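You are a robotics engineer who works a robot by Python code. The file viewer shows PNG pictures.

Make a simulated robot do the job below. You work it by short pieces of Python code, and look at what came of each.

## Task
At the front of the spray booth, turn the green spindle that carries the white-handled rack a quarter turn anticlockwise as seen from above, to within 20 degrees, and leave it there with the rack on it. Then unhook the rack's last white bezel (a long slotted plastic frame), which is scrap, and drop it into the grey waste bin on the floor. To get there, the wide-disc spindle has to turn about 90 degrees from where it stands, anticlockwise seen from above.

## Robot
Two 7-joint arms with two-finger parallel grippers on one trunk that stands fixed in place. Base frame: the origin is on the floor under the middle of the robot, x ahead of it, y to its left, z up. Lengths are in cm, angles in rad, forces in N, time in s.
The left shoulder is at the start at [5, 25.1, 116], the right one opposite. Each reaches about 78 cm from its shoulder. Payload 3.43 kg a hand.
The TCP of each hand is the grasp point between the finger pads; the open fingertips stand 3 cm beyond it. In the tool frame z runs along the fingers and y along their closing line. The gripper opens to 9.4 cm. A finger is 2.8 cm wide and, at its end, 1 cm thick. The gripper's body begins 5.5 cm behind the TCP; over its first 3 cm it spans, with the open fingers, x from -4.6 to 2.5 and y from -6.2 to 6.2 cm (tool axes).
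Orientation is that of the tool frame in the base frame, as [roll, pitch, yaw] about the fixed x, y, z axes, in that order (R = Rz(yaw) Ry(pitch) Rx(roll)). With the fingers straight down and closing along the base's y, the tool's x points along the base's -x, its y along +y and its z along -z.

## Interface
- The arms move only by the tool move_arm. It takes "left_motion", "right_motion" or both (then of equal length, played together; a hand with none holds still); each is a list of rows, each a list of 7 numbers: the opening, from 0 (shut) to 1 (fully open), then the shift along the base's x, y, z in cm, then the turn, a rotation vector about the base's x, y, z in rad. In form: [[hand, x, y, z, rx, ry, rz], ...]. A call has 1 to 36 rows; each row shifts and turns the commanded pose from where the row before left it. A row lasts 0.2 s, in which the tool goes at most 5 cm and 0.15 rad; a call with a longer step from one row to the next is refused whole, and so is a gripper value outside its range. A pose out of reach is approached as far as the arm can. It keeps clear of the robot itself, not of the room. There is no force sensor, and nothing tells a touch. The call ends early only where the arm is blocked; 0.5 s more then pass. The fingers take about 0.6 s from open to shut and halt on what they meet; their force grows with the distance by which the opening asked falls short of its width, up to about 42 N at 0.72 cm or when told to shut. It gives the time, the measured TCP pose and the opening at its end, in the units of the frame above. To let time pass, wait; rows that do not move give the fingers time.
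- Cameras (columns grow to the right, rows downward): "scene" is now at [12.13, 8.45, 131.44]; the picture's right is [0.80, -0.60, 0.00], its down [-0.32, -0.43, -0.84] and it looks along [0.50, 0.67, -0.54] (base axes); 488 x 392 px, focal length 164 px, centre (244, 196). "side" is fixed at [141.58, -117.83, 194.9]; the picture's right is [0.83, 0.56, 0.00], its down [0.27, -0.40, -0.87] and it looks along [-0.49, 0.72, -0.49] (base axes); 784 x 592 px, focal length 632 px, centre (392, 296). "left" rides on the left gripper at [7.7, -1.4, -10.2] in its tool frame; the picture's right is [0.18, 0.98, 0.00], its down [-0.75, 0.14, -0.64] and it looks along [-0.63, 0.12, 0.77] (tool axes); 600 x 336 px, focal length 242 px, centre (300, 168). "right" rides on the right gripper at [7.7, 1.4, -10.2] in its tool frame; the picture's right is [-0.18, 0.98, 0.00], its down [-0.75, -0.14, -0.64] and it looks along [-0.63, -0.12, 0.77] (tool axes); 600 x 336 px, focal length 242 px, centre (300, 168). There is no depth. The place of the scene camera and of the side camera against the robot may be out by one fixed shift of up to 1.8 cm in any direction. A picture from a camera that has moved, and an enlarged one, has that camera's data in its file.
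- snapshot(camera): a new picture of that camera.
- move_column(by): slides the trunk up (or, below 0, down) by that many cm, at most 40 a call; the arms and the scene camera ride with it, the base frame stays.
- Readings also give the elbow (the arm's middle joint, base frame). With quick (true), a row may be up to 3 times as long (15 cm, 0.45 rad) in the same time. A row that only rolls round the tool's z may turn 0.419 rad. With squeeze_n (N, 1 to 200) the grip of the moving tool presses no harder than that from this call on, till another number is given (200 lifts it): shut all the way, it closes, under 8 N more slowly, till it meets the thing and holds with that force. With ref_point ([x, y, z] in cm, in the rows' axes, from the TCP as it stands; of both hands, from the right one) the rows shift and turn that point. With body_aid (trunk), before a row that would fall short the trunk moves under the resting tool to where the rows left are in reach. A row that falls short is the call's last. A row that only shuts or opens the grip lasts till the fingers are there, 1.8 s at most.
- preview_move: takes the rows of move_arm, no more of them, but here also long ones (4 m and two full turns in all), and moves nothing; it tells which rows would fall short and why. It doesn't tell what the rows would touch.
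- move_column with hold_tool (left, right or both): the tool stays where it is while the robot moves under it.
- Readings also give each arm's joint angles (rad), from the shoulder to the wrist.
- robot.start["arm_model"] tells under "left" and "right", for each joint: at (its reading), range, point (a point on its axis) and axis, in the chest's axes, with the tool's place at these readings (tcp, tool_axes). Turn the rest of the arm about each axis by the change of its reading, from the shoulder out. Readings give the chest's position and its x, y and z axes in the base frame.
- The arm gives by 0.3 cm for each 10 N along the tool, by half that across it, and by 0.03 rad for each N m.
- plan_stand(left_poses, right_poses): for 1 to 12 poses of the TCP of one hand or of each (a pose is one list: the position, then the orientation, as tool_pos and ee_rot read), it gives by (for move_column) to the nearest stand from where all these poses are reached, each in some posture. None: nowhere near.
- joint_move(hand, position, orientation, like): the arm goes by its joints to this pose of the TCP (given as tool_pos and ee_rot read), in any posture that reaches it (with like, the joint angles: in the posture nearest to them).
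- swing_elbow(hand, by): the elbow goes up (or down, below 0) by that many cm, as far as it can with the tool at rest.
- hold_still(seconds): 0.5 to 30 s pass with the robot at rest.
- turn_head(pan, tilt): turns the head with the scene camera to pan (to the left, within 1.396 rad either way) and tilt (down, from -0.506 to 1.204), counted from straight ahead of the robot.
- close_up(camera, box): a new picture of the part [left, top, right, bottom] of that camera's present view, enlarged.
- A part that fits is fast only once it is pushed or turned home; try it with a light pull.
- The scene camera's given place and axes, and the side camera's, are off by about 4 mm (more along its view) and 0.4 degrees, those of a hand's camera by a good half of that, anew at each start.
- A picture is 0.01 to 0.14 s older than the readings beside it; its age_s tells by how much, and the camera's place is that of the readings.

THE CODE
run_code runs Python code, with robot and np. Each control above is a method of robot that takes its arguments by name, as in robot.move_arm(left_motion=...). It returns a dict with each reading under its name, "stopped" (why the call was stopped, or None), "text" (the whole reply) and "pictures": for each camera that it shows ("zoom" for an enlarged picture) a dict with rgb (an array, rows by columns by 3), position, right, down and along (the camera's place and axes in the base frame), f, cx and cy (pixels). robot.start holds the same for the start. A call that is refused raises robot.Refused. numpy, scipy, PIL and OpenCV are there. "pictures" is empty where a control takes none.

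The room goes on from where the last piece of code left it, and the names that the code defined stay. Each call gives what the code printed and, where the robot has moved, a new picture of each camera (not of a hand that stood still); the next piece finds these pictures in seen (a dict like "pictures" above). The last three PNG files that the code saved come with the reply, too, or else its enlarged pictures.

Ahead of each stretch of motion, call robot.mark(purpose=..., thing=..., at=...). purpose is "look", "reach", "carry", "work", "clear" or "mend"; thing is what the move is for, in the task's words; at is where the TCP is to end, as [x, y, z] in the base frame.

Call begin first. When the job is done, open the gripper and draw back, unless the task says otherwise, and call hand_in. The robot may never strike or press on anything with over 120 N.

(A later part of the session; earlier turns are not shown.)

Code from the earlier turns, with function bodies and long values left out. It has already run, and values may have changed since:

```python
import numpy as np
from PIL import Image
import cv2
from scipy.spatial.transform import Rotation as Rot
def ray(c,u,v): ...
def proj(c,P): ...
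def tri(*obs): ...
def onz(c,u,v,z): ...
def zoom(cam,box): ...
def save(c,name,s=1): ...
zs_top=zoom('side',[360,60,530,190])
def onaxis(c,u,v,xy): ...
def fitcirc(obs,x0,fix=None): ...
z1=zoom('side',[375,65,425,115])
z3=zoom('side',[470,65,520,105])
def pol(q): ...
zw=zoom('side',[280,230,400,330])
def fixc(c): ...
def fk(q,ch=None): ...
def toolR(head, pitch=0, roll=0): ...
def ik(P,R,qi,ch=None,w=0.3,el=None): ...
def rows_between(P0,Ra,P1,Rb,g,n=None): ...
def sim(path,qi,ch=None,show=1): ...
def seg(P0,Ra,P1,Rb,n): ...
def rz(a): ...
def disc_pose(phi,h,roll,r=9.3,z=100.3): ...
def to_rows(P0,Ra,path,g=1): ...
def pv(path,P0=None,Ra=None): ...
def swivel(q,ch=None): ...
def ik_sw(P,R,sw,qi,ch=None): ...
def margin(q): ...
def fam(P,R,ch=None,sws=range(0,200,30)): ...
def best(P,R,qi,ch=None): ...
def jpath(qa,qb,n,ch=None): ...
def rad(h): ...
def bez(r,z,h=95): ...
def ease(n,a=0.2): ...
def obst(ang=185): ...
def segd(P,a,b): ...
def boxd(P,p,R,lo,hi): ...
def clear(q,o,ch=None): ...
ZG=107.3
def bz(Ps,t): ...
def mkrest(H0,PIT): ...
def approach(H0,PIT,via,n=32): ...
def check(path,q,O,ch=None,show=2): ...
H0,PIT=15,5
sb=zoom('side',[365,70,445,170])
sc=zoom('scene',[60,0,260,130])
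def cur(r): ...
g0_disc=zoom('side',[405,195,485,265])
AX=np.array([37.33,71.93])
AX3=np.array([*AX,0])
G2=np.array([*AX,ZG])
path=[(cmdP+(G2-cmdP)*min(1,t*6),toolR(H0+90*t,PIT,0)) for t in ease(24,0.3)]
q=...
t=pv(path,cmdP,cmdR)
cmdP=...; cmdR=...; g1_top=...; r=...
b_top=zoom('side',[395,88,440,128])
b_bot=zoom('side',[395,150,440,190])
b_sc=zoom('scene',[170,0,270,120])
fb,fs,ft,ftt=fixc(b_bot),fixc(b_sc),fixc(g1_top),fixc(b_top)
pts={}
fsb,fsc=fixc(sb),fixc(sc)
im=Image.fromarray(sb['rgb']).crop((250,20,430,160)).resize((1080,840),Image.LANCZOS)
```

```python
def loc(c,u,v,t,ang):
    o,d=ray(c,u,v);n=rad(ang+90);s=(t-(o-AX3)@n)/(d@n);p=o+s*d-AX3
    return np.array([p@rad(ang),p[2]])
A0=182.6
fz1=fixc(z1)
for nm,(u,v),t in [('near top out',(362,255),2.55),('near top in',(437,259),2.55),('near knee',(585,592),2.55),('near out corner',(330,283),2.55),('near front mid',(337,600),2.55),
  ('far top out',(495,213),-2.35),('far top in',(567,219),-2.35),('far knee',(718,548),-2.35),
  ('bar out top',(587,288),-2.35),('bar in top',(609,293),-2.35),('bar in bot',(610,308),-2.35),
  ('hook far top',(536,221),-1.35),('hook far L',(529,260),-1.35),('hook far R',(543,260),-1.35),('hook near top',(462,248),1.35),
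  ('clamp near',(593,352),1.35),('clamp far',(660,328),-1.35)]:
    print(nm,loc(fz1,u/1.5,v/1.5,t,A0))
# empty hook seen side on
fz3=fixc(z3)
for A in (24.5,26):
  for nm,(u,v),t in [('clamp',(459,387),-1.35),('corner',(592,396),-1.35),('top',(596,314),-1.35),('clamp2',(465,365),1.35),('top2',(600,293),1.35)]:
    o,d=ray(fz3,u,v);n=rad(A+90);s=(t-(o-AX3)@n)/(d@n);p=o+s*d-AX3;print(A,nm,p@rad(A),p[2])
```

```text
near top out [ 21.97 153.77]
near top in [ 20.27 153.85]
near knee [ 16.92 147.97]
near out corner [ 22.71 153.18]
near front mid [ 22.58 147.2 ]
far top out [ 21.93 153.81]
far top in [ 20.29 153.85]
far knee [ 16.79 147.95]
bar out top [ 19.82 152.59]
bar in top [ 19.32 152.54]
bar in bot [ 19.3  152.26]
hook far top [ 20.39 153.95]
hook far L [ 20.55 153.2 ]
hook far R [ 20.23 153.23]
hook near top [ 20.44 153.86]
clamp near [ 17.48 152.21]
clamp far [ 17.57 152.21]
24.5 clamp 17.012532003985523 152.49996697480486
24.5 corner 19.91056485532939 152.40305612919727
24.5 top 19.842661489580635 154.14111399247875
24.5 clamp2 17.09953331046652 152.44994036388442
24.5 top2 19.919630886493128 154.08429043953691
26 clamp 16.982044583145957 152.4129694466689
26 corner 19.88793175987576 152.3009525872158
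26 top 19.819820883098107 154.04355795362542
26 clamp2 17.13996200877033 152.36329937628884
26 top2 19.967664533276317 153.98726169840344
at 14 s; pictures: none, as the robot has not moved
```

```python
fzw=fixc(zw)
for u,v in [(255,250),(408,314),(494,270),(343,205)]: print('plate',onz(fzw,u,v,88.3))
def obst2(ang):
    o=obst(ang)
    o['wall']=np.array([[x,43.5+((x-40)**2)/560,z] for x in np.arange(-40,100,2) for z in (88,80,70,60)]+[[x,y,z] for x in (4,11,18.5) for y in (34.5,39,44) for z in (90,80,72)])
    return o
O2=obst2(272.8)
qn=np.array(r['left_joint angles'])
HB=92.6;PB=-18
def resample(f,n,a=0.15):
    ts=np.linspace(0,1,300);dense=[f(t) for t in ts]
    s=np.cumsum([0]+[max(np.linalg.norm(b[0]-a_[0])/5,np.linalg.norm(Rot.from_matrix(b[1]@a_[1].T).as_rotvec())/0.15,1e-9) for a_,b in zip(dense[:-1],dense[1:])])
    return [f(t) for t in np.interp(ease(n,a)*s[-1],s,ts)]
def up_path(hm,pm,n=20):
    def f(t):
        rr,zz,ang=bz([[0,ZG,105],[24,ZG+0.5,100],[31,ZG+1,94],[29.5,122,HB],[28.5,137.5,HB]],t)
        h=bz([[105],[hm],[hm],[HB],[HB]],t)[0];pt=bz([[PIT],[PIT],[pm],[pm],[PB]],t)[0]
        return bez(rr,zz,ang),toolR(h,pt,0)
    return resample(f,n)
for hm,pm in ((95,-25),(88,-25),(100,-35)):
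    path=up_path(hm,pm)
    fin=[(bez(20.6,139.5,HB),toolR(HB,PB,0)),(bez(20.8,142,HB),toolR(HB,PB,0)),(bez(29,142.5,HB),toolR(HB,PB,0))]
    print(hm,pm,pv(path+fin,cmdP,cmdR))
    q=check(path,qn.copy(),O2,show=2);check(fin,q,O2,show=1)
```

```text
plate [ 3.44 39.45 88.3 ]
plate [16.61 38.06 88.3 ]
plate [17.45 45.62 88.3 ]
plate [ 4.02 47.48 88.3 ]
95 -25 every row is in reach
1 [ 38.  69. 107.] [ 1.82  1.28 -2.13  1.47  0.32 -1.92 -1.21] [ 15.  53. 117.] [7.2, 7.1, 2.5, 3.5, 16.2] 0.00
3 [ 39.  63. 108.] [ 2.1   1.1  -2.55  1.6   0.56 -1.99 -1.  ] [ 18.  51. 122.] [3.4, 5.1, 4.2, 5.8, 14.7] 0.27
5 [ 40.  58. 108.] [ 2.06  0.97 -2.55  1.59  0.65 -1.99 -0.93] [ 21.  49. 123.] [2.5, 4.1, 5.1, 8.5, 14.5] 3.84
7 [ 41.  52. 109.] [ 2.03  0.83 -2.55  1.57  0.71 -1.99 -0.9 ] [ 24.  46. 124.] [2.6, 3.4, 6.4, 12.4, 15.2] 7.96
9 [ 40.  47. 112.] [ 2.07  0.73 -2.55  1.56  0.7  -1.99 -0.96] [ 26.  44. 126.] [3.2, 3.6, 11.2, 16.0, 18.0] 12.55
11 [ 40.  44. 117.] [ 2.23  0.74 -2.55  1.64  0.57 -1.99 -1.15] [ 24.  44. 129.] [3.3, 4.0, 18.9, 17.2, 20.7] 15.40
13 [ 39.  43. 123.] [ 0.79  0.66 -0.55  2.   -1.36 -1.99 -2.58] [ 23.  42. 100.] [7.6, 4.4, 14.7, 24.5, 4.3] 0.00
15 [ 39.  43. 129.] [ 0.95  0.64 -0.52  1.99 -1.31 -1.93 -2.71] [ 26.  42. 103.] [5.7, 3.9, 14.2, 23.9, 8.1] 0.00
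17 [ 39.  43. 135.] [ 1.13  0.6  -0.5   1.93 -1.26 -1.88 -2.83] [ 28.  41. 107.] [6.3, 3.6, 15.1, 24.0, 12.0] 0.00
19 [ 39.  43. 138.] [ 1.22  0.57 -0.49  1.88 -1.24 -1.86 -2.88] [ 30.  40. 109.] [8.0, 3.4, 16.2, 24.4, 14.2] 0.00
0 [ 38.  51. 140.] [ 1.2   0.7  -0.34  1.81 -1.07 -1.71 -2.8 ] [ 27.  44. 109.] [4.5, 2.0, 13.9, 16.7, 14.2] 0.00
1 [ 38.  51. 142.] [ 1.29  0.67 -0.36  1.76 -1.06 -1.68 -2.83] [ 28.  43. 111.] [6.2, 2.0, 15.0, 16.9, 15.8] 0.00
2 [ 39.  43. 142.] [ 1.38  0.51 -0.5   1.77 -1.22 -1.81 -2.94] [ 31.  39. 113.] [10.0, 3.9, 18.8, 24.9, 17.1] 0.00
88 -25 every row is in reach
1 [ 38.  69. 107.] [ 1.82  1.29 -2.13  1.48  0.31 -1.91 -1.21] [ 15.  53. 117.] [7.3, 7.1, 2.5, 3.4, 16.2] 0.00
3 [ 39.  63. 108.] [ 2.1   1.14 -2.53  1.64  0.5  -1.99 -1.02] [ 17.  52. 121.] [3.9, 5.7, 4.3, 5.8, 14.7] 0.00
5 [ 40.  58. 108.] [ 2.08  1.02 -2.55  1.68  0.56 -1.99 -0.95] [ 20.  50. 123.] [2.7, 4.8, 5.3, 8.5, 14.5] 3.28
7 [ 41.  52. 109.] [ 2.07  0.9  -2.55  1.68  0.61 -1.99 -0.92] [ 23.  48. 124.] [2.2, 4.0, 6.6, 12.1, 15.5] 7.27
9 [ 40.  47. 112.] [ 2.12  0.79 -2.55  1.68  0.6  -1.99 -0.98] [ 24.  45. 126.] [2.4, 3.7, 11.5, 15.6, 18.5] 11.78
11 [ 40.  44. 117.] [ 2.27  0.82 -2.55  1.76  0.46 -1.99 -1.18] [ 22.  46. 128.] [2.5, 3.9, 19.0, 16.4, 20.7] 14.67
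13 [ 39.  43. 123.] [ 0.77  0.66 -0.53  2.02 -1.35 -1.96 -2.57] [ 23.  42. 100.] [7.4, 4.2, 14.8, 24.7, 3.8] 0.00
15 [ 39.  43. 129.] [ 0.93  0.63 -0.51  2.   -1.31 -1.91 -2.72] [ 26.  42. 103.] [5.6, 3.8, 14.3, 24.0, 7.9] 0.00
17 [ 39.  43. 135.] [ 1.12  0.59 -0.49  1.93 -1.27 -1.87 -2.83] [ 28.  41. 107.] [6.3, 3.6, 15.2, 24.2, 11.8] 0.00
19 [ 39.  43. 138.] [ 1.22  0.56 -0.48  1.88 -1.24 -1.85 -2.88] [ 30.  40. 109.] [8.0, 3.4, 16.3, 24.5, 14.0] 0.00
0 [ 38.  51. 140.] [ 1.2   0.69 -0.33  1.81 -1.08 -1.7  -2.8 ] [ 27.  44. 109.] [4.5, 2.0, 14.0, 16.7, 14.1] 0.00
1 [ 38.  51. 142.] [ 1.29  0.67 -0.35  1.76 -1.07 -1.68 -2.84] [ 28.  43. 111.] [6.2, 2.0, 15.1, 16.9, 15.7] 0.00
2 [ 39.  43. 142.] [ 1.37  0.5  -0.49  1.77 -1.23 -1.8  -2.94] [ 31.  39. 113.] [10.0, 3.9, 18.9, 24.9, 17.0] 0.00
100 -35 every row is in reach
1 [ 38.  69. 107.] [ 1.82  1.27 -2.13  1.46  0.32 -1.93 -1.21] [ 15.  53. 117.] [7.1, 7.1, 2.4, 3.5, 16.2] 0.00
3 [ 39.  63. 108.] [ 2.08  1.08 -2.55  1.55  0.59 -1.99 -0.99] [ 19.  51. 122.] [3.2, 4.8, 3.9, 5.7, 14.6] 0.61
5 [ 40.  58. 108.] [ 2.02  0.93 -2.55  1.52  0.68 -1.99 -0.92] [ 22.  48. 123.] [2.7, 3.7, 5.0, 8.4, 13.8] 4.54
7 [ 41.  52. 109.] [ 1.97  0.78 -2.55  1.45  0.72 -1.99 -0.91] [ 26.  45. 123.] [3.3, 3.4, 6.1, 12.1, 14.1] 9.20
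9 [ 40.  47. 112.] [ 1.98  0.68 -2.55  1.4   0.64 -1.99 -1.01] [ 27.  43. 124.] [4.2, 3.6, 11.1, 15.2, 16.3] 14.32
11 [ 40.  44. 117.] [ 2.19  0.82 -2.55  1.62  0.3  -1.99 -1.27] [ 23.  46. 127.] [2.2, 2.6, 17.6, 14.7, 20.7] 17.11
13 [ 39.  43. 123.] [ 0.75  0.71 -0.58  1.98 -1.41 -1.95 -2.54] [ 22.  44. 100.] [7.6, 4.4, 14.2, 24.0, 3.8] 0.00
15 [ 39.  43. 129.] [ 0.91  0.68 -0.54  1.99 -1.34 -1.89 -2.68] [ 25.  43. 103.] [5.6, 3.9, 13.7, 23.4, 7.3] 0.00
17 [ 39.  43. 135.] [ 1.11  0.61 -0.5   1.94 -1.26 -1.86 -2.82] [ 28.  41. 106.] [6.3, 3.6, 14.8, 23.8, 11.6] 0.00
19 [ 39.  43. 138.] [ 1.22  0.56 -0.49  1.88 -1.24 -1.85 -2.88] [ 30.  40. 109.] [8.0, 3.4, 16.2, 24.5, 14.1] 0.00
0 [ 38.  51. 140.] [ 1.2   0.7  -0.34  1.81 -1.07 -1.7  -2.8 ] [ 27.  44. 109.] [4.5, 2.0, 13.9, 16.7, 14.2] 0.00
1 [ 38.  51. 142.] [ 1.29  0.67 -0.36  1.76 -1.07 -1.68 -2.83] [ 28.  43. 111.] [6.2, 2.0, 15.1, 16.9, 15.8] 0.00
2 [ 39.  43. 142.] [ 1.38  0.51 -0.5   1.77 -1.22 -1.8  -2.94] [ 31.  39. 113.] [10.0, 3.9, 18.8, 24.9, 17.0] 0.00
at 14 s; pictures: scene, side
```

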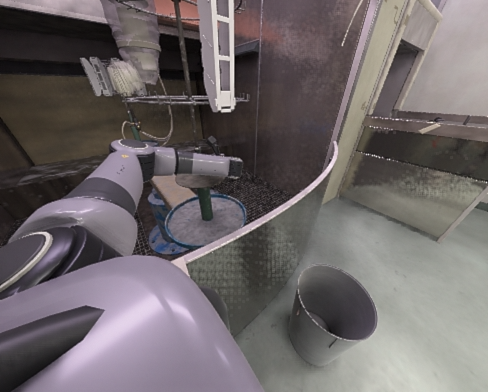

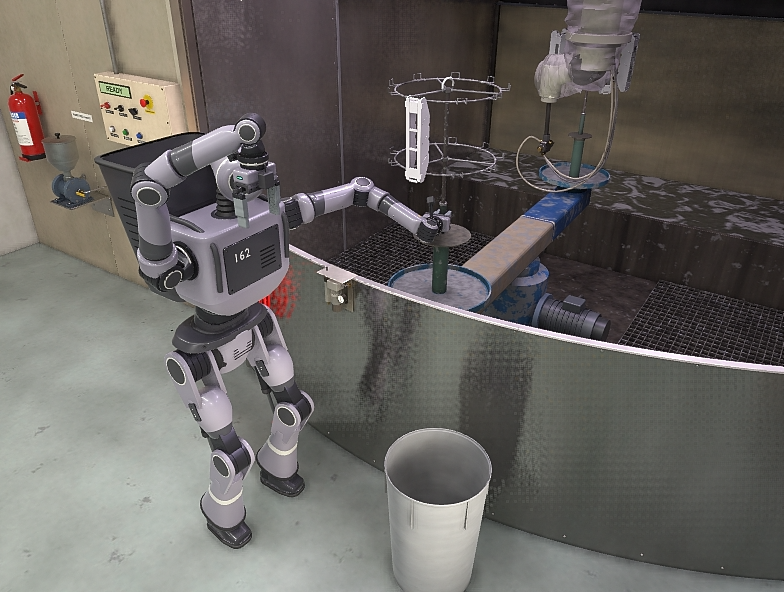

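```python
def up_path2(h1,h2,p1,p2,a1,a2,z2,n=22):
    def f(t):
        rr,zz,ang=bz([[0,ZG,105],[22,ZG+1,a1],[31,z2,a2],[29.5,124,HB],[28.5,137.5,HB]],t)
        h=bz([[105],[h1],[h2],[HB],[HB]],t)[0];pt=bz([[PIT],[p1],[p2],[-25],[PB]],t)[0]
        return bez(rr,zz,ang),toolR(h,pt,0)
    return resample(f,n)
def score(path,q,O):
    mins=[];emax=0;dq=0;j6=0
    for P,R in path:
        qo=q
        q,e=ik(P,R,q);q,e=ik(P,R,q);emax=max(emax,e);dq=max(dq,np.abs(q-qo).max())
        mins.append(list(clear(q,O).values()))
    return np.min(mins,0),round(emax,2),round(dq,2),q
import time;t0=time.time()
for prm in [(75,65,-10,-40,100,94,112),(70,70,-15,-40,95,90,112),(60,60,-15,-35,95,90,112),(70,55,-5,-40,95,88,116),(80,75,-25,-45,100,94,114),(65,80,-25,-40,95,92,116)]:
    print(prm,score(up_path2(*prm),qn.copy(),O2),round(time.time()-t0))
```

```text
(75, 65, -10, -40, 100, 94, 112) (array([4.5, 3. , 2.3, 3.4, 4.6]), np.float64(4.97), np.float64(1.98), array([ 1.28,  0.64, -0.59,  1.88, -1.16, -1.94, -2.84])) 1
(70, 70, -15, -40, 95, 90, 112) (array([5.1, 3.4, 2.2, 3.4, 4.2]), np.float64(3.64), np.float64(2.02), array([ 1.27,  0.63, -0.57,  1.88, -1.17, -1.93, -2.85])) 3
(60, 60, -15, -35, 95, 90, 112) (array([5.5, 3.1, 2.2, 3.2, 5.1]), np.float64(1.14), np.float64(1.78), array([ 1.28,  0.64, -0.59,  1.88, -1.16, -1.94, -2.84])) 5
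(70, 55, -5, -40, 95, 88, 116) (array([5.3, 3.1, 2.4, 3.4, 6. ]), np.float64(2.24), np.float64(2.03), array([ 1.28,  0.65, -0.6 ,  1.88, -1.15, -1.95, -2.84])) 7
(80, 75, -25, -45, 100, 94, 114) (array([4.4, 3.2, 2. , 3.4, 4.7]), np.float64(5.32), np.float64(1.98), array([ 1.28,  0.64, -0.59,  1.88, -1.16, -1.94, -2.84])) 10
(65, 80, -25, -40, 95, 92, 116) (array([5.4, 3.3, 2.1, 3.3, 4.7]), np.float64(3.11), np.float64(1.94), array([ 1.27,  0.63, -0.58,  1.88, -1.17, -1.93, -2.84])) 12
at 14 s; pictures: none, as the robot has not moved
```

```python
P_,R_,_=fk(qn);print(swivel(qn))
def swung(q,sw):
    s=swivel(q);P_,R_,_=fk(q)
    for x in np.linspace(s,sw,15): q,e=ik_sw(P_,R_,x,q)
    return q
for sw in (105,115,125):
    qq=swung(qn,sw);print(sw,qq,fk(qq)[2][3])
    for prm in [(90,85,5,-15,102,94,110),(85,80,0,-20,100,92,112),(95,92,5,-10,102,95,110)]:
        print('   ',prm,score(up_path2(*prm),qq.copy(),O2))
qq=swung(qn,118);check(up_path2(85,80,0,-20,100,92,112),qq.copy(),O2)
```

```text
73.07401188863604
105 [ 0.66  1.21 -0.59  1.4  -0.23 -1.86 -1.61] [ 13.38  52.5  107.91]
    (90, 85, 5, -15, 102, 94, 110) (array([ 5.7,  3.4,  2.4,  3.4, -0.9]), np.float64(0.0), np.float64(0.18), array([ 1.2 ,  0.54, -0.46,  1.88, -1.26, -1.82, -2.89]))
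    (85, 80, 0, -20, 100, 92, 112) (array([ 5.7,  3.4,  2.4,  3.4, -0.2]), np.float64(0.0), np.float64(0.17), array([ 1.22,  0.56, -0.49,  1.88, -1.24, -1.85, -2.88]))
    (95, 92, 5, -10, 102, 95, 110) (array([ 5.7,  3.4,  2.4,  3.5, -1.3]), np.float64(0.0), np.float64(0.24), array([ 1.19,  0.51, -0.42,  1.88, -1.29, -1.79, -2.9 ]))
115 [ 0.54  1.11 -0.34  1.4  -0.39 -1.83 -1.72] [ 13.67  51.41 105.1 ]
    (90, 85, 5, -15, 102, 94, 110) (array([ 5.7,  3.4,  2.4,  3.4, -0.9]), np.float64(0.0), np.float64(0.14), array([ 1.2 ,  0.54, -0.46,  1.88, -1.26, -1.82, -2.89]))
    (85, 80, 0, -20, 100, 92, 112) (array([ 5.7,  3.4,  2.4,  3.4, -0.2]), np.float64(0.0), np.float64(0.13), array([ 1.22,  0.56, -0.49,  1.88, -1.24, -1.85, -2.88]))
    (95, 92, 5, -10, 102, 95, 110) (array([ 5.7,  3.4,  2.4,  3.5, -1.3]), np.float64(0.0), np.float64(0.17), array([ 1.19,  0.51, -0.42,  1.88, -1.29, -1.79, -2.9 ]))
125 [ 0.48  1.   -0.16  1.4  -0.55 -1.78 -1.83] [ 14.27  49.97 102.51]
    (90, 85, 5, -15, 102, 94, 110) (array([ 5.7,  3.4,  2.4,  3.4, -0.9]), np.float64(0.0), np.float64(0.11), array([ 1.2 ,  0.54, -0.46,  1.88, -1.26, -1.82, -2.89]))
    (85, 80, 0, -20, 100, 92, 112) (array([ 5.7,  3.4,  2.4,  3.4, -0.2]), np.float64(0.0), np.float64(0.1), array([ 1.22,  0.56, -0.49,  1.88, -1.24, -1.85, -2.88]))
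    (95, 92, 5, -10, 102, 95, 110) (array([ 5.7,  3.4,  2.4,  3.5, -1.3]), np.float64(0.0), np.float64(0.13), array([ 1.19,  0.51, -0.42,  1.88, -1.29, -1.79, -2.9 ]))
1 [ 38.  70. 107.] [ 0.5   1.07 -0.29  1.48 -0.45 -1.86 -1.76] [ 14.  51. 104.] [10.8, 7.2, 2.5, 3.4, 8.8] 0.00
3 [ 39.  65. 108.] [ 0.49  1.05 -0.34  1.63 -0.49 -1.94 -1.79] [ 14.  51. 103.] [10.6, 7.1, 3.3, 4.7, 8.1] 0.00
5 [ 40.  60. 109.] [ 0.46  0.96 -0.32  1.77 -0.65 -1.99 -1.89] [ 15.  49. 101.] [10.5, 6.8, 6.5, 8.7, 5.6] 0.00
7 [ 40.  55. 110.] [ 0.45  0.83 -0.32  1.88 -0.86 -1.99 -2.04] [16. 47. 98.] [11.6, 7.4, 8.6, 13.2, 2.2] 0.00
9 [ 40.  50. 112.] [ 0.48  0.74 -0.37  1.97 -1.05 -1.99 -2.17] [17. 45. 97.] [14.3, 10.5, 12.9, 17.6, 0.2] 0.00
11 [ 40.  46. 115.] [ 0.55  0.7  -0.45  2.03 -1.2  -1.99 -2.32] [19. 43. 97.] [11.8, 7.8, 16.3, 21.4, -0.0] 0.00
13 [ 39.  44. 120.] [ 0.67  0.68 -0.5   2.06 -1.28 -1.98 -2.48] [21. 43. 98.] [8.5, 4.4, 15.3, 23.7, 1.9] 0.00
15 [ 39.  43. 125.] [ 0.82  0.66 -0.52  2.05 -1.3  -1.95 -2.62] [ 24.  43. 101.] [6.4, 3.5, 14.4, 24.2, 5.1] 0.00
17 [ 39.  43. 130.] [ 0.98  0.63 -0.51  2.   -1.29 -1.91 -2.74] [ 26.  42. 104.] [5.7, 3.8, 14.3, 23.9, 8.8] 0.00
19 [ 39.  43. 135.] [ 1.14  0.59 -0.5   1.92 -1.25 -1.87 -2.84] [ 29.  41. 107.] [6.6, 3.6, 15.3, 24.1, 12.3] 0.00
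21 [ 39.  43. 138.] [ 1.22  0.56 -0.49  1.88 -1.24 -1.85 -2.88] [ 30.  40. 109.] [8.0, 3.4, 16.2, 24.5, 14.1] 0.00
at 14 s; pictures: none, as the robot has not moved
```

```python
def up_path3(h1,h2,h3,p1,p2,p3,a2,n=22,r2=31,r3=31):
    def f(t):
        rr,zz,ang=bz([[0,ZG,105],[21,ZG+1,97],[r2,112,a2],[r3,126,HB],[28.5,137.5,HB]],t)
        h=bz([[105],[h1],[h2],[h3],[HB]],t)[0];pt=bz([[PIT],[p1],[p2],[p3],[PB]],t)[0]
        return bez(rr,zz,ang),toolR(h,pt,0)
    return resample(f,n)
for sw in (100,108):
    qq=swung(qn,sw)
    for prm in [(70,60,80,5,0,-15,90),(65,55,75,5,5,-10,90),(70,60,80,10,15,-10,90),(75,65,80,12,20,0,92),(65,50,70,5,-5,-20,88)]:
        print(sw,prm,score(up_path3(*prm),qq.copy(),O2))
```

```text
100 (70, 60, 80, 5, 0, -15, 90) (array([5.6, 3.1, 2.4, 3.4, 0.4]), np.float64(0.0), np.float64(0.3), array([ 1.23,  0.58, -0.52,  1.88, -1.22, -1.88, -2.87]))
100 (65, 55, 75, 5, 5, -10, 90) (array([5.4, 2.7, 2.4, 3.2, 0.4]), np.float64(0.0), np.float64(0.21), array([ 1.23,  0.58, -0.51,  1.88, -1.22, -1.87, -2.87]))
100 (70, 60, 80, 10, 15, -10, 90) (array([ 5.6,  3. ,  2.4,  3.4, -1. ]), np.float64(0.0), np.float64(0.37), array([ 1.2 ,  0.54, -0.46,  1.88, -1.26, -1.83, -2.89]))
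100 (75, 65, 80, 12, 20, 0, 92) (array([ 5.7,  3. ,  2.5,  3.4, -1.9]), np.float64(0.0), np.float64(0.35), array([ 1.18,  0.49, -0.41,  1.88, -1.3 , -1.78, -2.9 ]))
100 (65, 50, 70, 5, -5, -20, 88) (array([5. , 2.7, 2.4, 3.2, 3.6]), np.float64(0.0), np.float64(0.2), array([ 1.28,  0.65, -0.6 ,  1.88, -1.16, -1.94, -2.84]))
108 (70, 60, 80, 5, 0, -15, 90) (array([5.6, 3.1, 2.4, 3.4, 0.4]), np.float64(0.0), np.float64(0.12), array([ 1.23,  0.58, -0.52,  1.88, -1.22, -1.88, -2.87]))
108 (65, 55, 75, 5, 5, -10, 90) (array([5.4, 2.7, 2.4, 3.2, 0.4]), np.float64(0.0), np.float64(0.14), array([ 1.23,  0.58, -0.51,  1.88, -1.22, -1.87, -2.87]))
108 (70, 60, 80, 10, 15, -10, 90) (array([ 5.6,  3. ,  2.4,  3.4, -1. ]), np.float64(0.0), np.float64(0.14), array([ 1.2 ,  0.54, -0.46,  1.88, -1.26, -1.83, -2.89]))
108 (75, 65, 80, 12, 20, 0, 92) (array([ 5.7,  3. ,  2.5,  3.4, -1.9]), np.float64(0.0), np.float64(0.15), array([ 1.18,  0.49, -0.41,  1.88, -1.3 , -1.78, -2.9 ]))
108 (65, 50, 70, 5, -5, -20, 88) (array([5. , 2.7, 2.4, 3.2, 3.6]), np.float64(0.0), np.float64(0.13), array([ 1.28,  0.65, -0.6 ,  1.88, -1.16, -1.94, -2.84]))
at 14 s; pictures: none, as the robot has not moved
```

```python
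qq=swung(qn,100)
for prm in [(70,60,80,-5,-30,-30,90),(75,60,75,-10,-35,-30,90),(70,50,75,-5,-25,-30,86),(80,70,80,-10,-45,-35,92),(70,55,70,0,-20,-30,88),(80,60,70,0,-30,-30,90)]:
    print(prm,score(up_path3(*prm),qq.copy(),O2))
check(up_path3(70,55,70,0,-20,-30,88),qq.copy(),O2)
```

```text
(70, 60, 80, -5, -30, -30, 90) (array([5.4, 3. , 2.4, 3.4, 5.9]), np.float64(0.0), np.float64(0.19), array([ 1.3 ,  0.67, -0.64,  1.88, -1.13, -1.97, -2.82]))
(75, 60, 75, -10, -35, -30, 90) (array([5.2, 2.9, 2.3, 3.4, 6.9]), np.float64(0.0), np.float64(0.15), array([ 1.31,  0.68, -0.65,  1.88, -1.11, -1.99, -2.82]))
(70, 50, 75, -5, -25, -30, 86) (array([5.1, 2.8, 2.4, 3.4, 7. ]), np.float64(0.0), np.float64(0.12), array([ 1.31,  0.68, -0.65,  1.88, -1.11, -1.99, -2.82]))
(80, 70, 80, -10, -45, -35, 92) (array([5.5, 3.2, 2.3, 3.4, 5.6]), np.float64(0.0), np.float64(0.18), array([ 1.28,  0.65, -0.6 ,  1.88, -1.15, -1.95, -2.84]))
(70, 55, 70, 0, -20, -30, 88) (array([5. , 2.8, 2.4, 3.4, 6.5]), np.float64(0.0), np.float64(0.18), array([ 1.31,  0.68, -0.65,  1.88, -1.11, -1.99, -2.82]))
(80, 60, 70, 0, -30, -30, 90) (array([5. , 2.8, 2.4, 3.4, 5.7]), np.float64(0.0), np.float64(0.23), array([ 1.3 ,  0.67, -0.64,  1.88, -1.13, -1.97, -2.82]))
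1 [ 38.  70. 107.] [ 0.74  1.27 -0.76  1.51 -0.13 -1.9  -1.53] [ 13.  53. 110.] [10.8, 7.2, 2.5, 3.4, 14.1] 0.00
3 [ 39.  65. 108.] [ 0.7   1.3  -0.78  1.72 -0.15 -1.95 -1.52] [ 12.  53. 110.] [10.6, 7.1, 3.4, 4.4, 14.4] 0.00
5 [ 39.  59. 109.] [ 0.54  1.26 -0.62  1.92 -0.3  -1.99 -1.61] [ 12.  53. 108.] [10.5, 6.8, 6.6, 8.1, 12.8] 0.00
7 [ 39.  54. 110.] [ 0.4   1.17 -0.48  2.08 -0.5  -1.99 -1.76] [ 12.  52. 105.] [11.3, 7.0, 8.6, 12.3, 10.0] 0.00
9 [ 39.  50. 112.] [ 0.4   1.1  -0.49  2.21 -0.68 -1.99 -1.89] [ 12.  51. 103.] [13.5, 9.9, 12.5, 16.3, 8.2] 0.00
11 [ 39.  46. 116.] [ 0.48  1.03 -0.55  2.3  -0.83 -1.99 -2.06] [ 14.  50. 102.] [11.0, 7.2, 14.1, 19.9, 7.1] 0.00
13 [ 38.  43. 120.] [ 0.64  0.96 -0.6   2.32 -0.93 -1.99 -2.26] [ 17.  49. 103.] [7.3, 3.4, 12.9, 22.4, 6.5] 0.00
15 [ 38.  42. 125.] [ 0.84  0.88 -0.63  2.26 -0.99 -1.99 -2.46] [ 21.  47. 104.] [5.5, 2.8, 12.0, 21.5, 7.6] 0.00
17 [ 38.  42. 131.] [ 1.05  0.8  -0.65  2.14 -1.03 -1.99 -2.64] [ 24.  46. 107.] [5.2, 3.3, 12.3, 21.2, 10.7] 0.00
19 [ 39.  43. 136.] [ 1.24  0.72 -0.65  1.96 -1.08 -1.99 -2.77] [ 27.  44. 110.] [6.8, 3.4, 14.1, 21.7, 14.6] 0.00
21 [ 39.  43. 138.] [ 1.31  0.68 -0.65  1.88 -1.11 -1.99 -2.82] [ 28.  43. 111.] [8.0, 3.4, 15.2, 22.2, 16.0] 0.00
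at 14 s; pictures: none, as the robot has not moved
```

```python
robot.mark(purpose='clear',thing='green spindle',at=[float(x) for x in cmdP])
r=robot.move_arm(left_motion=[[1,0,0,0,0,0,0]])
r=robot.swing_elbow(hand='left',by=-8)
print(r['text'])
qn=np.array(r['left_joint angles'])
path=up_path3(70,60,80,-5,-30,-30,90,n=22)
fin=[(bez(20.6,139.5,HB),toolR(HB,PB,0)),(bez(20.8,142,HB),toolR(HB,PB,0)),(bez(29,142.5,HB),toolR(HB,PB,0))]
print(pv(path+fin,cmdP,cmdR));q=check(path,qn.copy(),O2)
g2_top=zoom('side',[360,60,530,190]);save(g2_top,'a.png',1.3)
```

```text
time: 17.6
left_tool_pos: [37.42, 71.91, 107.4]
left_ee_rot: [-3.135, -1.481, 1.828]
left_opening: 9.38
left_joint angles: [0.815, 1.265, -0.812, 1.393, -0.113, -1.878, -1.531]
left_elbow: [13.46, 52.83, 109.89]
right_tool_pos: [36.58, -17.01, 138.64]
right_ee_rot: [3.14, 0.0, 3.141]
right_opening: 9.39
right_joint angles: [2.848, 0.209, -2.36, 1.028, -0.391, 2.012, -2.576]
right_elbow: [14.79, -29.83, 143.64]
trunk travel left (down, up): [-37.5, 5.7]
chest position: [-0.03, -0.0, 115.81]
chest axes: [[1.0, 0.0, 0.0], [0.0, 1.0, -0.0001], [0.0, 0.0001, 1.0]]
head pan, tilt: [0.932, 0.572]
every row is in reach
1 [ 38.  70. 107.] [ 0.78  1.29 -0.83  1.5  -0.12 -1.9  -1.51] [ 13.  53. 110.] [10.9, 7.3, 2.4, 3.4, 14.5] 0.00
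3 [ 39.  65. 108.] [ 0.75  1.31 -0.86  1.71 -0.17 -1.96 -1.5 ] [ 12.  53. 110.] [11.0, 7.4, 3.1, 4.3, 14.2] 0.00
5 [ 39.  60. 109.] [ 0.52  1.24 -0.63  1.89 -0.38 -1.99 -1.62] [ 12.  53. 107.] [11.0, 7.3, 6.7, 7.9, 12.2] 0.00
7 [ 40.  55. 110.] [ 0.41  1.15 -0.53  2.03 -0.6  -1.99 -1.76] [ 12.  52. 105.] [12.2, 7.9, 8.7, 12.2, 9.5] 0.00
9 [ 39.  50. 112.] [ 0.42  1.07 -0.55  2.14 -0.79 -1.99 -1.89] [ 13.  51. 103.] [14.6, 10.8, 12.6, 16.3, 7.6] 0.00
11 [ 39.  46. 115.] [ 0.5   1.   -0.6   2.21 -0.96 -1.99 -2.06] [ 15.  50. 102.] [11.1, 7.3, 14.0, 20.0, 6.6] 0.00
13 [ 39.  43. 120.] [ 0.65  0.93 -0.64  2.24 -1.05 -1.99 -2.27] [ 18.  48. 102.] [7.7, 3.8, 12.9, 22.7, 5.9] 0.00
15 [ 39.  42. 125.] [ 0.84  0.86 -0.66  2.2  -1.09 -1.99 -2.47] [ 21.  47. 104.] [6.0, 3.0, 12.1, 21.7, 7.1] 0.00
17 [ 39.  42. 130.] [ 1.03  0.78 -0.65  2.1  -1.11 -1.98 -2.65] [ 25.  45. 106.] [5.6, 3.6, 12.4, 21.4, 10.2] 0.00
19 [ 39.  43. 135.] [ 1.22  0.71 -0.64  1.96 -1.12 -1.98 -2.78] [ 27.  44. 109.] [6.7, 3.6, 14.0, 21.9, 14.2] 0.00
21 [ 39.  43. 138.] [ 1.3   0.67 -0.64  1.88 -1.13 -1.97 -2.82] [ 29.  43. 111.] [8.0, 3.4, 15.3, 22.4, 15.8] 0.00
at 18 s; pictures: scene, left, side, a.png
```

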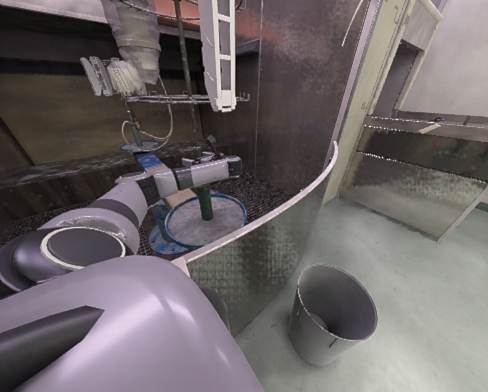

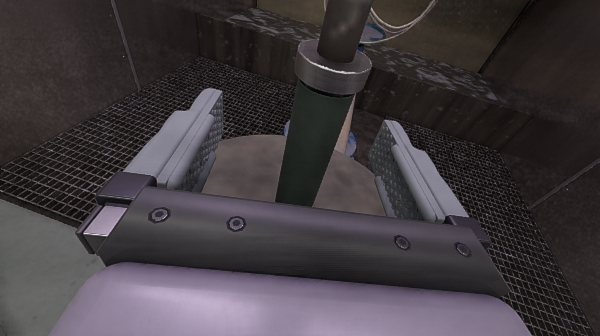

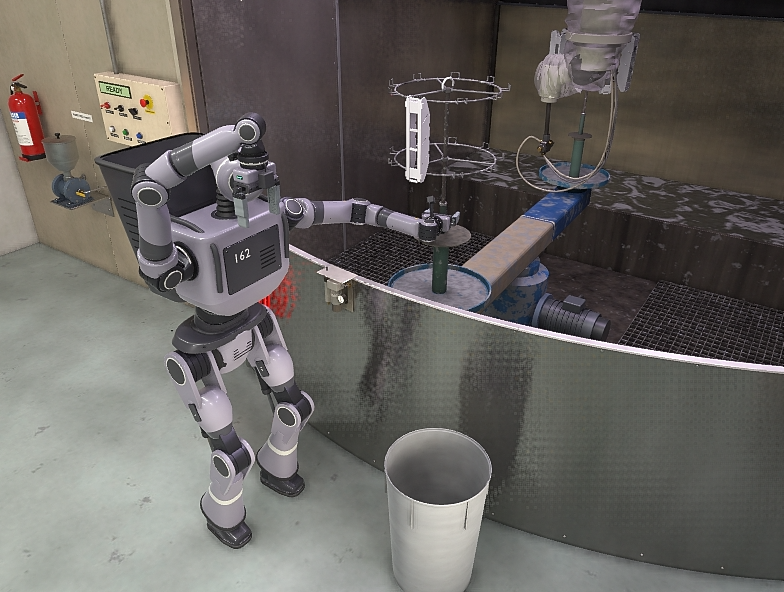

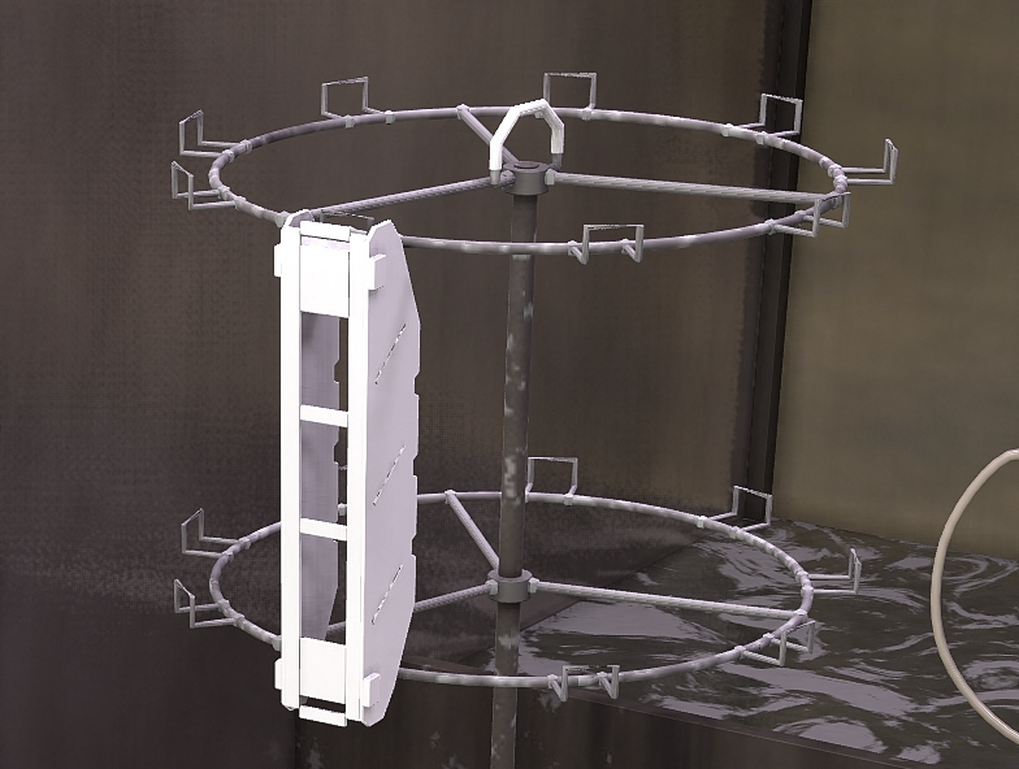

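```python
def f_up(t,h1=70,h2=60,h3=80,p1=-5,p2=-30,p3=-30,a2=90):
    rr,zz,ang=bz([[0,ZG,105],[21,ZG+1,97],[31,112,a2],[31,126,HB],[28.5,137.5,HB]],t)
    h=bz([[105],[h1],[h2],[h3],[HB]],t)[0];pt=bz([[PIT],[p1],[p2],[p3],[PB]],t)[0]
    return bez(rr,zz,ang),toolR(h,pt,0)
TS=0.33
path=resample(lambda t:f_up(t*TS),10,0.2);print(path[-1][0])
robot.mark(purpose='clear',thing='green spindle',at=[float(x) for x in path[-1][0]])
r=robot.move_arm(left_motion=to_rows(cmdP,cmdR,path,1));print(r['text'])
cmdP,cmdR=path[-1]
qn=np.array(r['left_joint angles'])
path=resample(lambda t:f_up(TS+t*(1-TS)),12,0.2)
print(pv(path+fin,cmdP,cmdR));q=check(path,qn.copy(),O2)
```

```text
[ 39.53  51.29 111.23]
time: 19.9
left_tool_pos: [39.43, 51.45, 111.24]
left_ee_rot: [-0.018, -1.341, -1.808]
left_opening: 9.38
left_joint angles: [0.463, 1.143, -0.611, 2.117, -0.693, -2.016, -1.81]
left_elbow: [12.57, 51.74, 104.31]
right_tool_pos: [36.57, -17.05, 138.65]
right_ee_rot: [3.14, 0.0, 3.141]
right_opening: 9.39
right_joint angles: [2.85, 0.209, -2.36, 1.028, -0.391, 2.012, -2.578]
right_elbow: [14.91, -29.72, 143.64]
left joints allow a turn about the tool's z of: [1.047, -5.411]
trunk travel left (down, up): [-37.5, 5.7]
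chest position: [-0.03, -0.01, 115.8]
chest axes: [[1.0, 0.0, 0.0], [0.0, 1.0, 0.0], [0.0, 0.0, 1.0]]
head pan, tilt: [0.932, 0.572]
every row is in reach
1 [ 39.  48. 113.] [ 0.44  1.05 -0.56  2.17 -0.85 -1.99 -1.94] [ 13.  50. 102.] [13.5, 10.2, 14.2, 17.6, 7.1] 0.00
3 [ 39.  45. 117.] [ 0.56  0.97 -0.62  2.23 -1.01 -1.99 -2.15] [ 16.  49. 102.] [9.5, 5.5, 13.5, 21.3, 6.2] 0.00
5 [ 39.  43. 123.] [ 0.75  0.89 -0.65  2.22 -1.08 -1.99 -2.38] [ 19.  48. 103.] [6.5, 3.3, 12.4, 22.1, 6.3] 0.00
7 [ 39.  42. 128.] [ 0.96  0.81 -0.65  2.14 -1.11 -1.98 -2.59] [ 23.  46. 105.] [5.4, 3.5, 12.2, 21.5, 9.0] 0.00
9 [ 39.  43. 134.] [ 1.18  0.72 -0.64  1.99 -1.12 -1.98 -2.76] [ 27.  44. 109.] [6.2, 3.6, 13.6, 21.8, 13.4] 0.00
11 [ 39.  43. 138.] [ 1.3   0.67 -0.64  1.88 -1.13 -1.98 -2.82] [ 29.  43. 111.] [8.0, 3.4, 15.3, 22.4, 15.8] 0.00
at 20 s; pictures: scene, left, side
```

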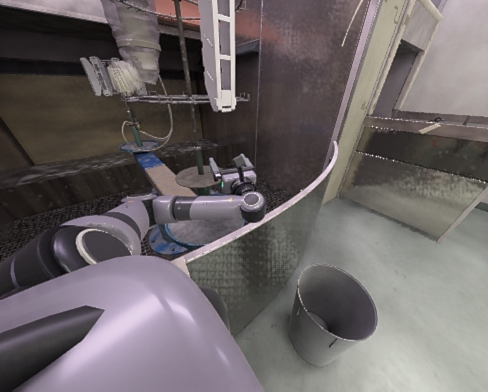

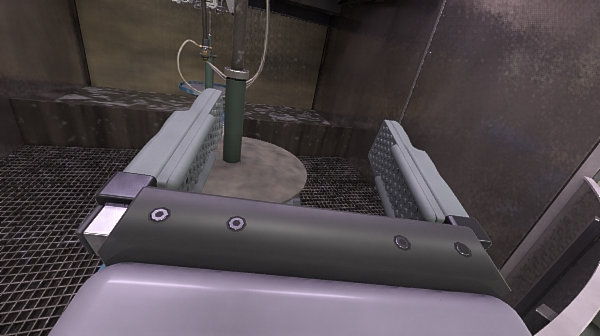

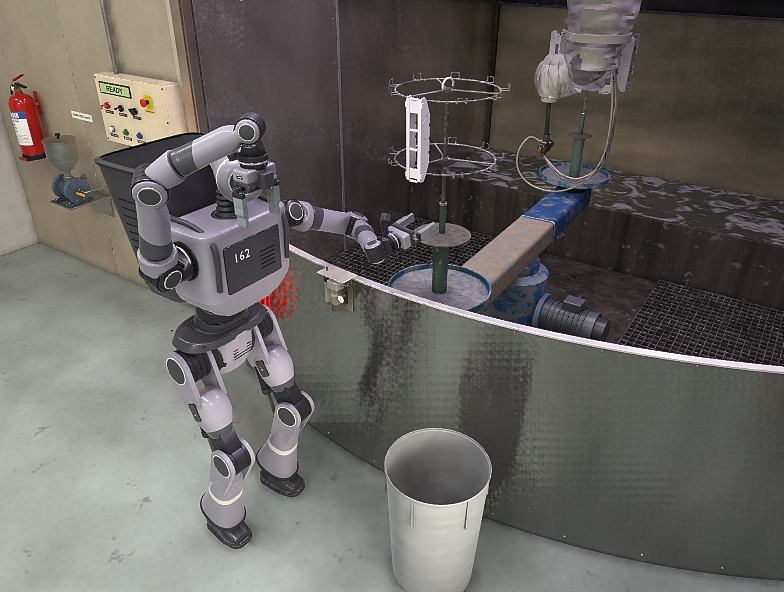

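```python
robot.mark(purpose='reach',thing='white bezel',at=[float(x) for x in bez(20.6,139.5,HB)])
r=robot.move_arm(left_motion=to_rows(cmdP,cmdR,path,1));print(r['text'])
cmdP,cmdR=path[-1];print(cmdP)
hb=r['pictures']['left'] if 'left' in r['pictures'] else robot.snapshot(camera='left')['pictures']['left']
im=hb['rgb'].copy()
for k,p in pts.items():
    u,v=proj(hb,p);cv2.circle(im,(int(round(u)),int(round(v))),1,(255,0,0),-1)
save(im,'a.png',2)
```

```text
time: 22.7
left_tool_pos: [38.62, 43.48, 137.52]
left_ee_rot: [-0.01, -1.259, -1.512]
left_opening: 9.38
left_joint angles: [1.18, 0.473, -0.391, 1.871, -1.316, -1.758, -2.915]
left_elbow: [30.69, 38.15, 107.18]
right_tool_pos: [36.58, -17.05, 138.64]
right_ee_rot: [3.14, 0.0, 3.141]
right_opening: 9.39
right_joint angles: [2.85, 0.209, -2.36, 1.031, -0.391, 2.011, -2.576]
right_elbow: [14.91, -29.72, 143.64]
left joints allow a turn about the tool's z of: [0.175, -5.934]
trunk travel left (down, up): [-37.5, 5.7]
chest position: [-0.02, -0.02, 115.85]
chest axes: [[1.0, 0.0, -0.0001], [0.0, 1.0, 0.0001], [0.0001, -0.0001, 1.0]]
head pan, tilt: [0.932, 0.572]
[ 38.62  43.46 137.5 ]
at 23 s; pictures: scene, left, side, a.png
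```

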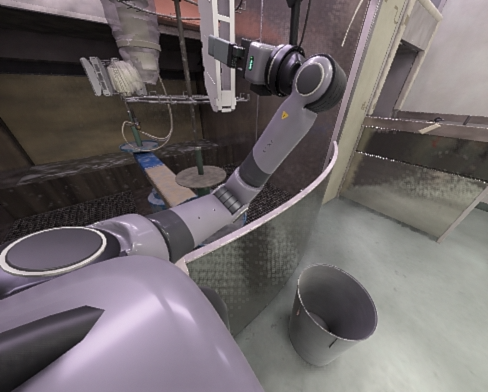

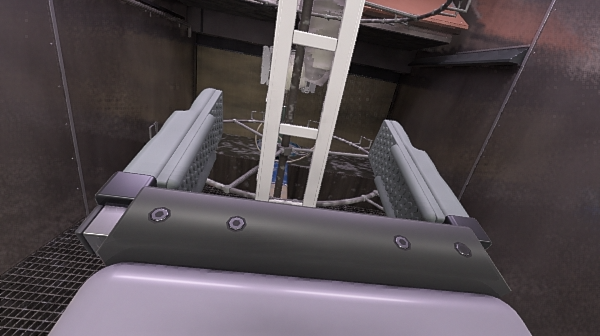

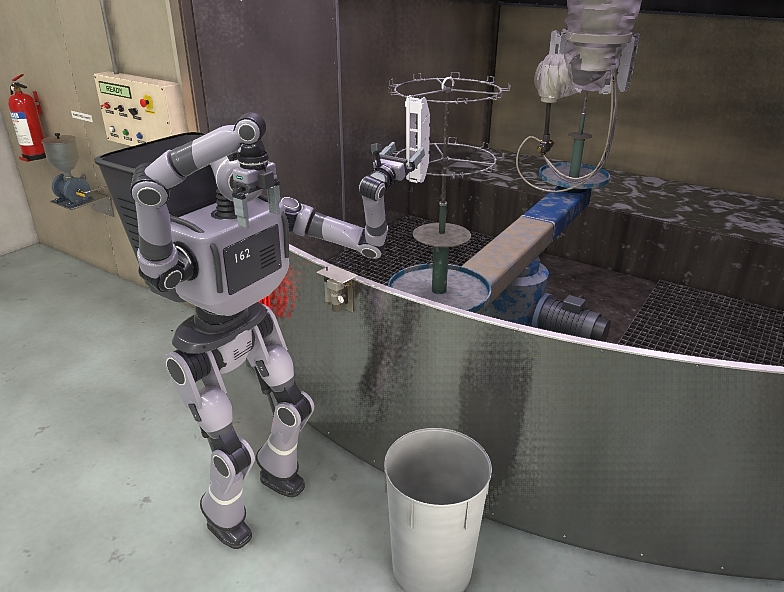

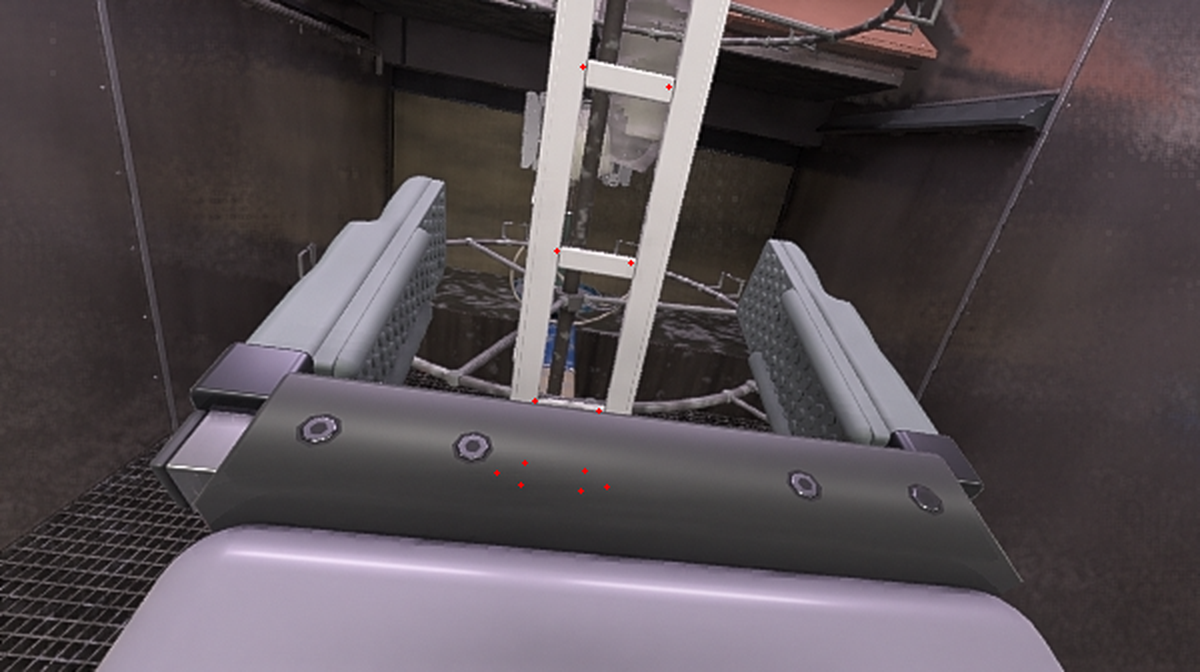

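```python
GB=np.array([38.42,51.3,139.5]);RB=toolR(HB,PB,0)
path=[(cmdP+(GB-cmdP)*t,RB) for t in ease(6,0.3)]
print(pv(path,cmdP,cmdR))
robot.mark(purpose='reach',thing='white bezel',at=[float(x) for x in GB])
r=robot.move_arm(left_motion=to_rows(cmdP,cmdR,path,[1,1,1,0.95,0.9,0.82])+[[0,0,0,0,0,0,0]],squeeze_n=22);print(r['text'])
cmdP,cmdR=path[-1]
k_top=zoom('side',[395,88,440,128]);k_all=zoom('side',[360,60,530,190])
save(k_top,'a.png');save(k_all,'b.png',1.3)
```

```text
every row is in reach
time: 25.6
left_tool_pos: [38.36, 51.4, 139.59]
left_ee_rot: [-0.011, -1.258, -1.513]
left_opening: 5.64
left_joint angles: [1.176, 0.613, -0.25, 1.805, -1.145, -1.625, -2.841]
left_elbow: [28.51, 41.68, 108.29]
right_tool_pos: [36.58, -17.04, 138.65]
right_ee_rot: [3.14, 0.0, 3.141]
right_opening: 9.39
right_joint angles: [2.85, 0.211, -2.36, 1.037, -0.391, 2.007, -2.574]
right_elbow: [14.97, -29.96, 143.9]
left joints allow a turn about the tool's z of: [0.349, -5.934]
trunk travel left (down, up): [-37.5, 5.7]
chest position: [-0.01, -0.05, 116.05]
chest axes: [[1.0, 0.0, 0.0], [0.0, 1.0, 0.0], [0.0, 0.0, 1.0]]
head pan, tilt: [0.932, 0.572]
at 26 s; pictures: scene, left, side, a.png, b.png
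```

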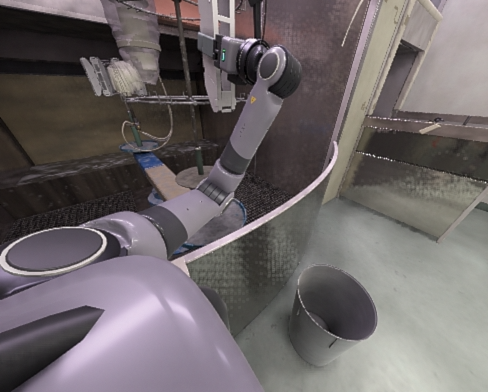

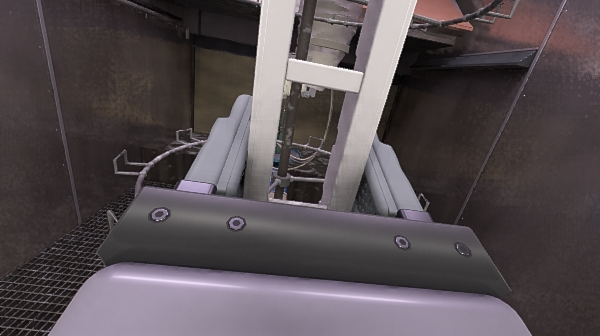

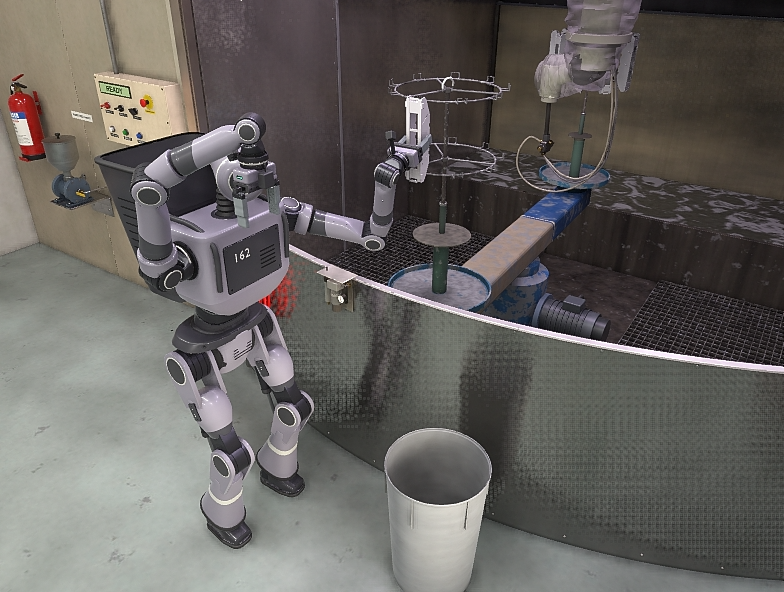

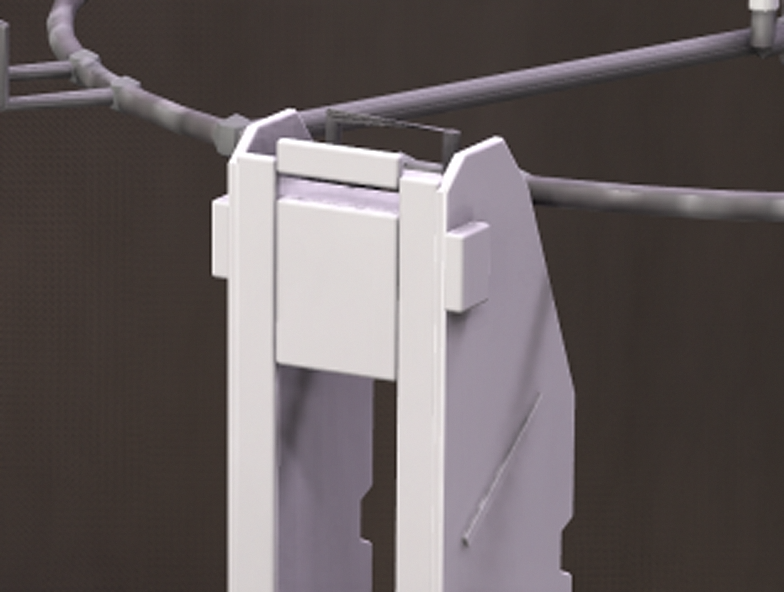

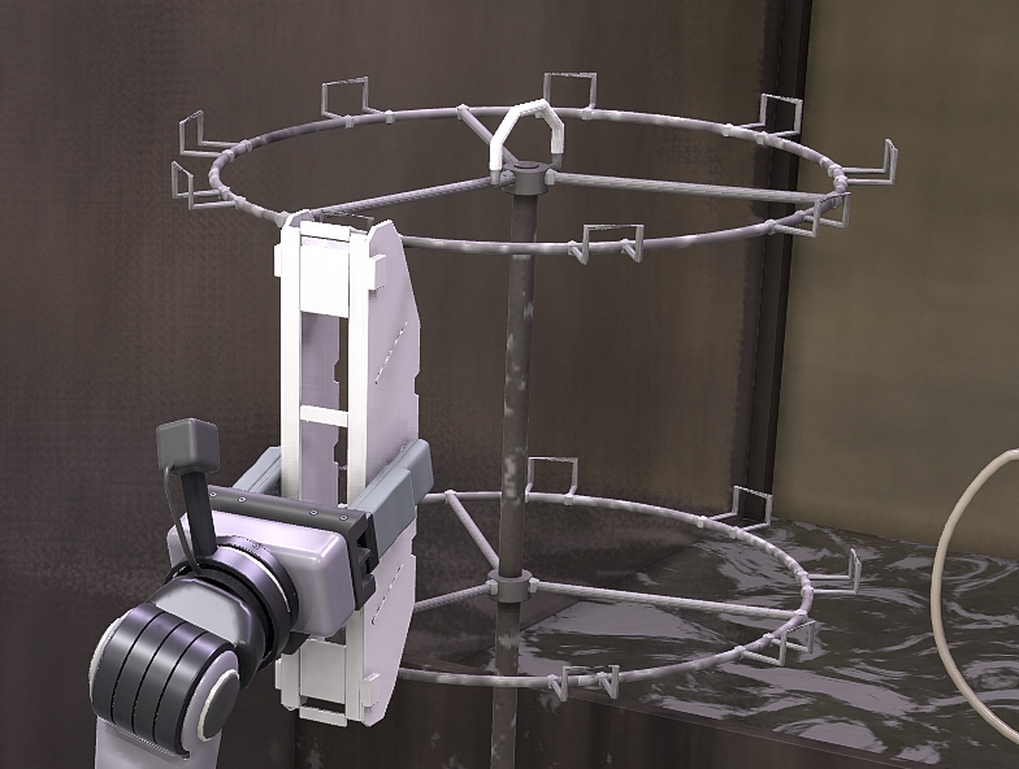

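```python
out=-rad(HB);up=np.array([0,0,1.])
off=[(0.03,0.3),(0.08,0.9),(0.13,1.5),(0.18,2.05),(0.35,2.45),(0.75,2.7),(1.2,2.85)]
path=[(GB+a*out+b*up,RB) for a,b in off]
print(pv(path,cmdP,cmdR))
robot.mark(purpose='work',thing='white bezel',at=[float(x) for x in path[-1][0]])
r=robot.move_arm(left_motion=to_rows(cmdP,cmdR,path,0));print(r['text'])
cmdP,cmdR=path[-1]
k2_top=zoom('side',[395,80,440,120]);k2_all=zoom('side',[360,60,530,190]);k2_sc=zoom('scene',[180,60,260,130])
save(k2_top,'a.png');save(k2_all,'b.png',1.3);save(k2_sc,'c.png',2)
```

```text
every row is in reach
time: 27.5
left_tool_pos: [38.48, 50.18, 142.48]
left_ee_rot: [-0.009, -1.258, -1.513]
left_opening: 5.64
left_joint angles: [1.286, 0.569, -0.29, 1.747, -1.159, -1.62, -2.89]
left_elbow: [29.73, 40.67, 111.07]
right_tool_pos: [36.59, -17.02, 138.65]
right_ee_rot: [3.14, 0.0, 3.141]
right_opening: 9.39
right_joint angles: [2.85, 0.211, -2.36, 1.037, -0.391, 2.007, -2.574]
right_elbow: [14.97, -29.96, 143.9]
left joints allow a turn about the tool's z of: [0.175, -5.934]
trunk travel left (down, up): [-37.5, 5.7]
chest position: [0.0, -0.04, 116.05]
chest axes: [[1.0, 0.0, -0.0001], [0.0, 1.0, -0.0001], [0.0001, 0.0001, 1.0]]
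head pan, tilt: [0.932, 0.572]
at 27 s; pictures: scene, left, side, a.png, b.png, c.png
```

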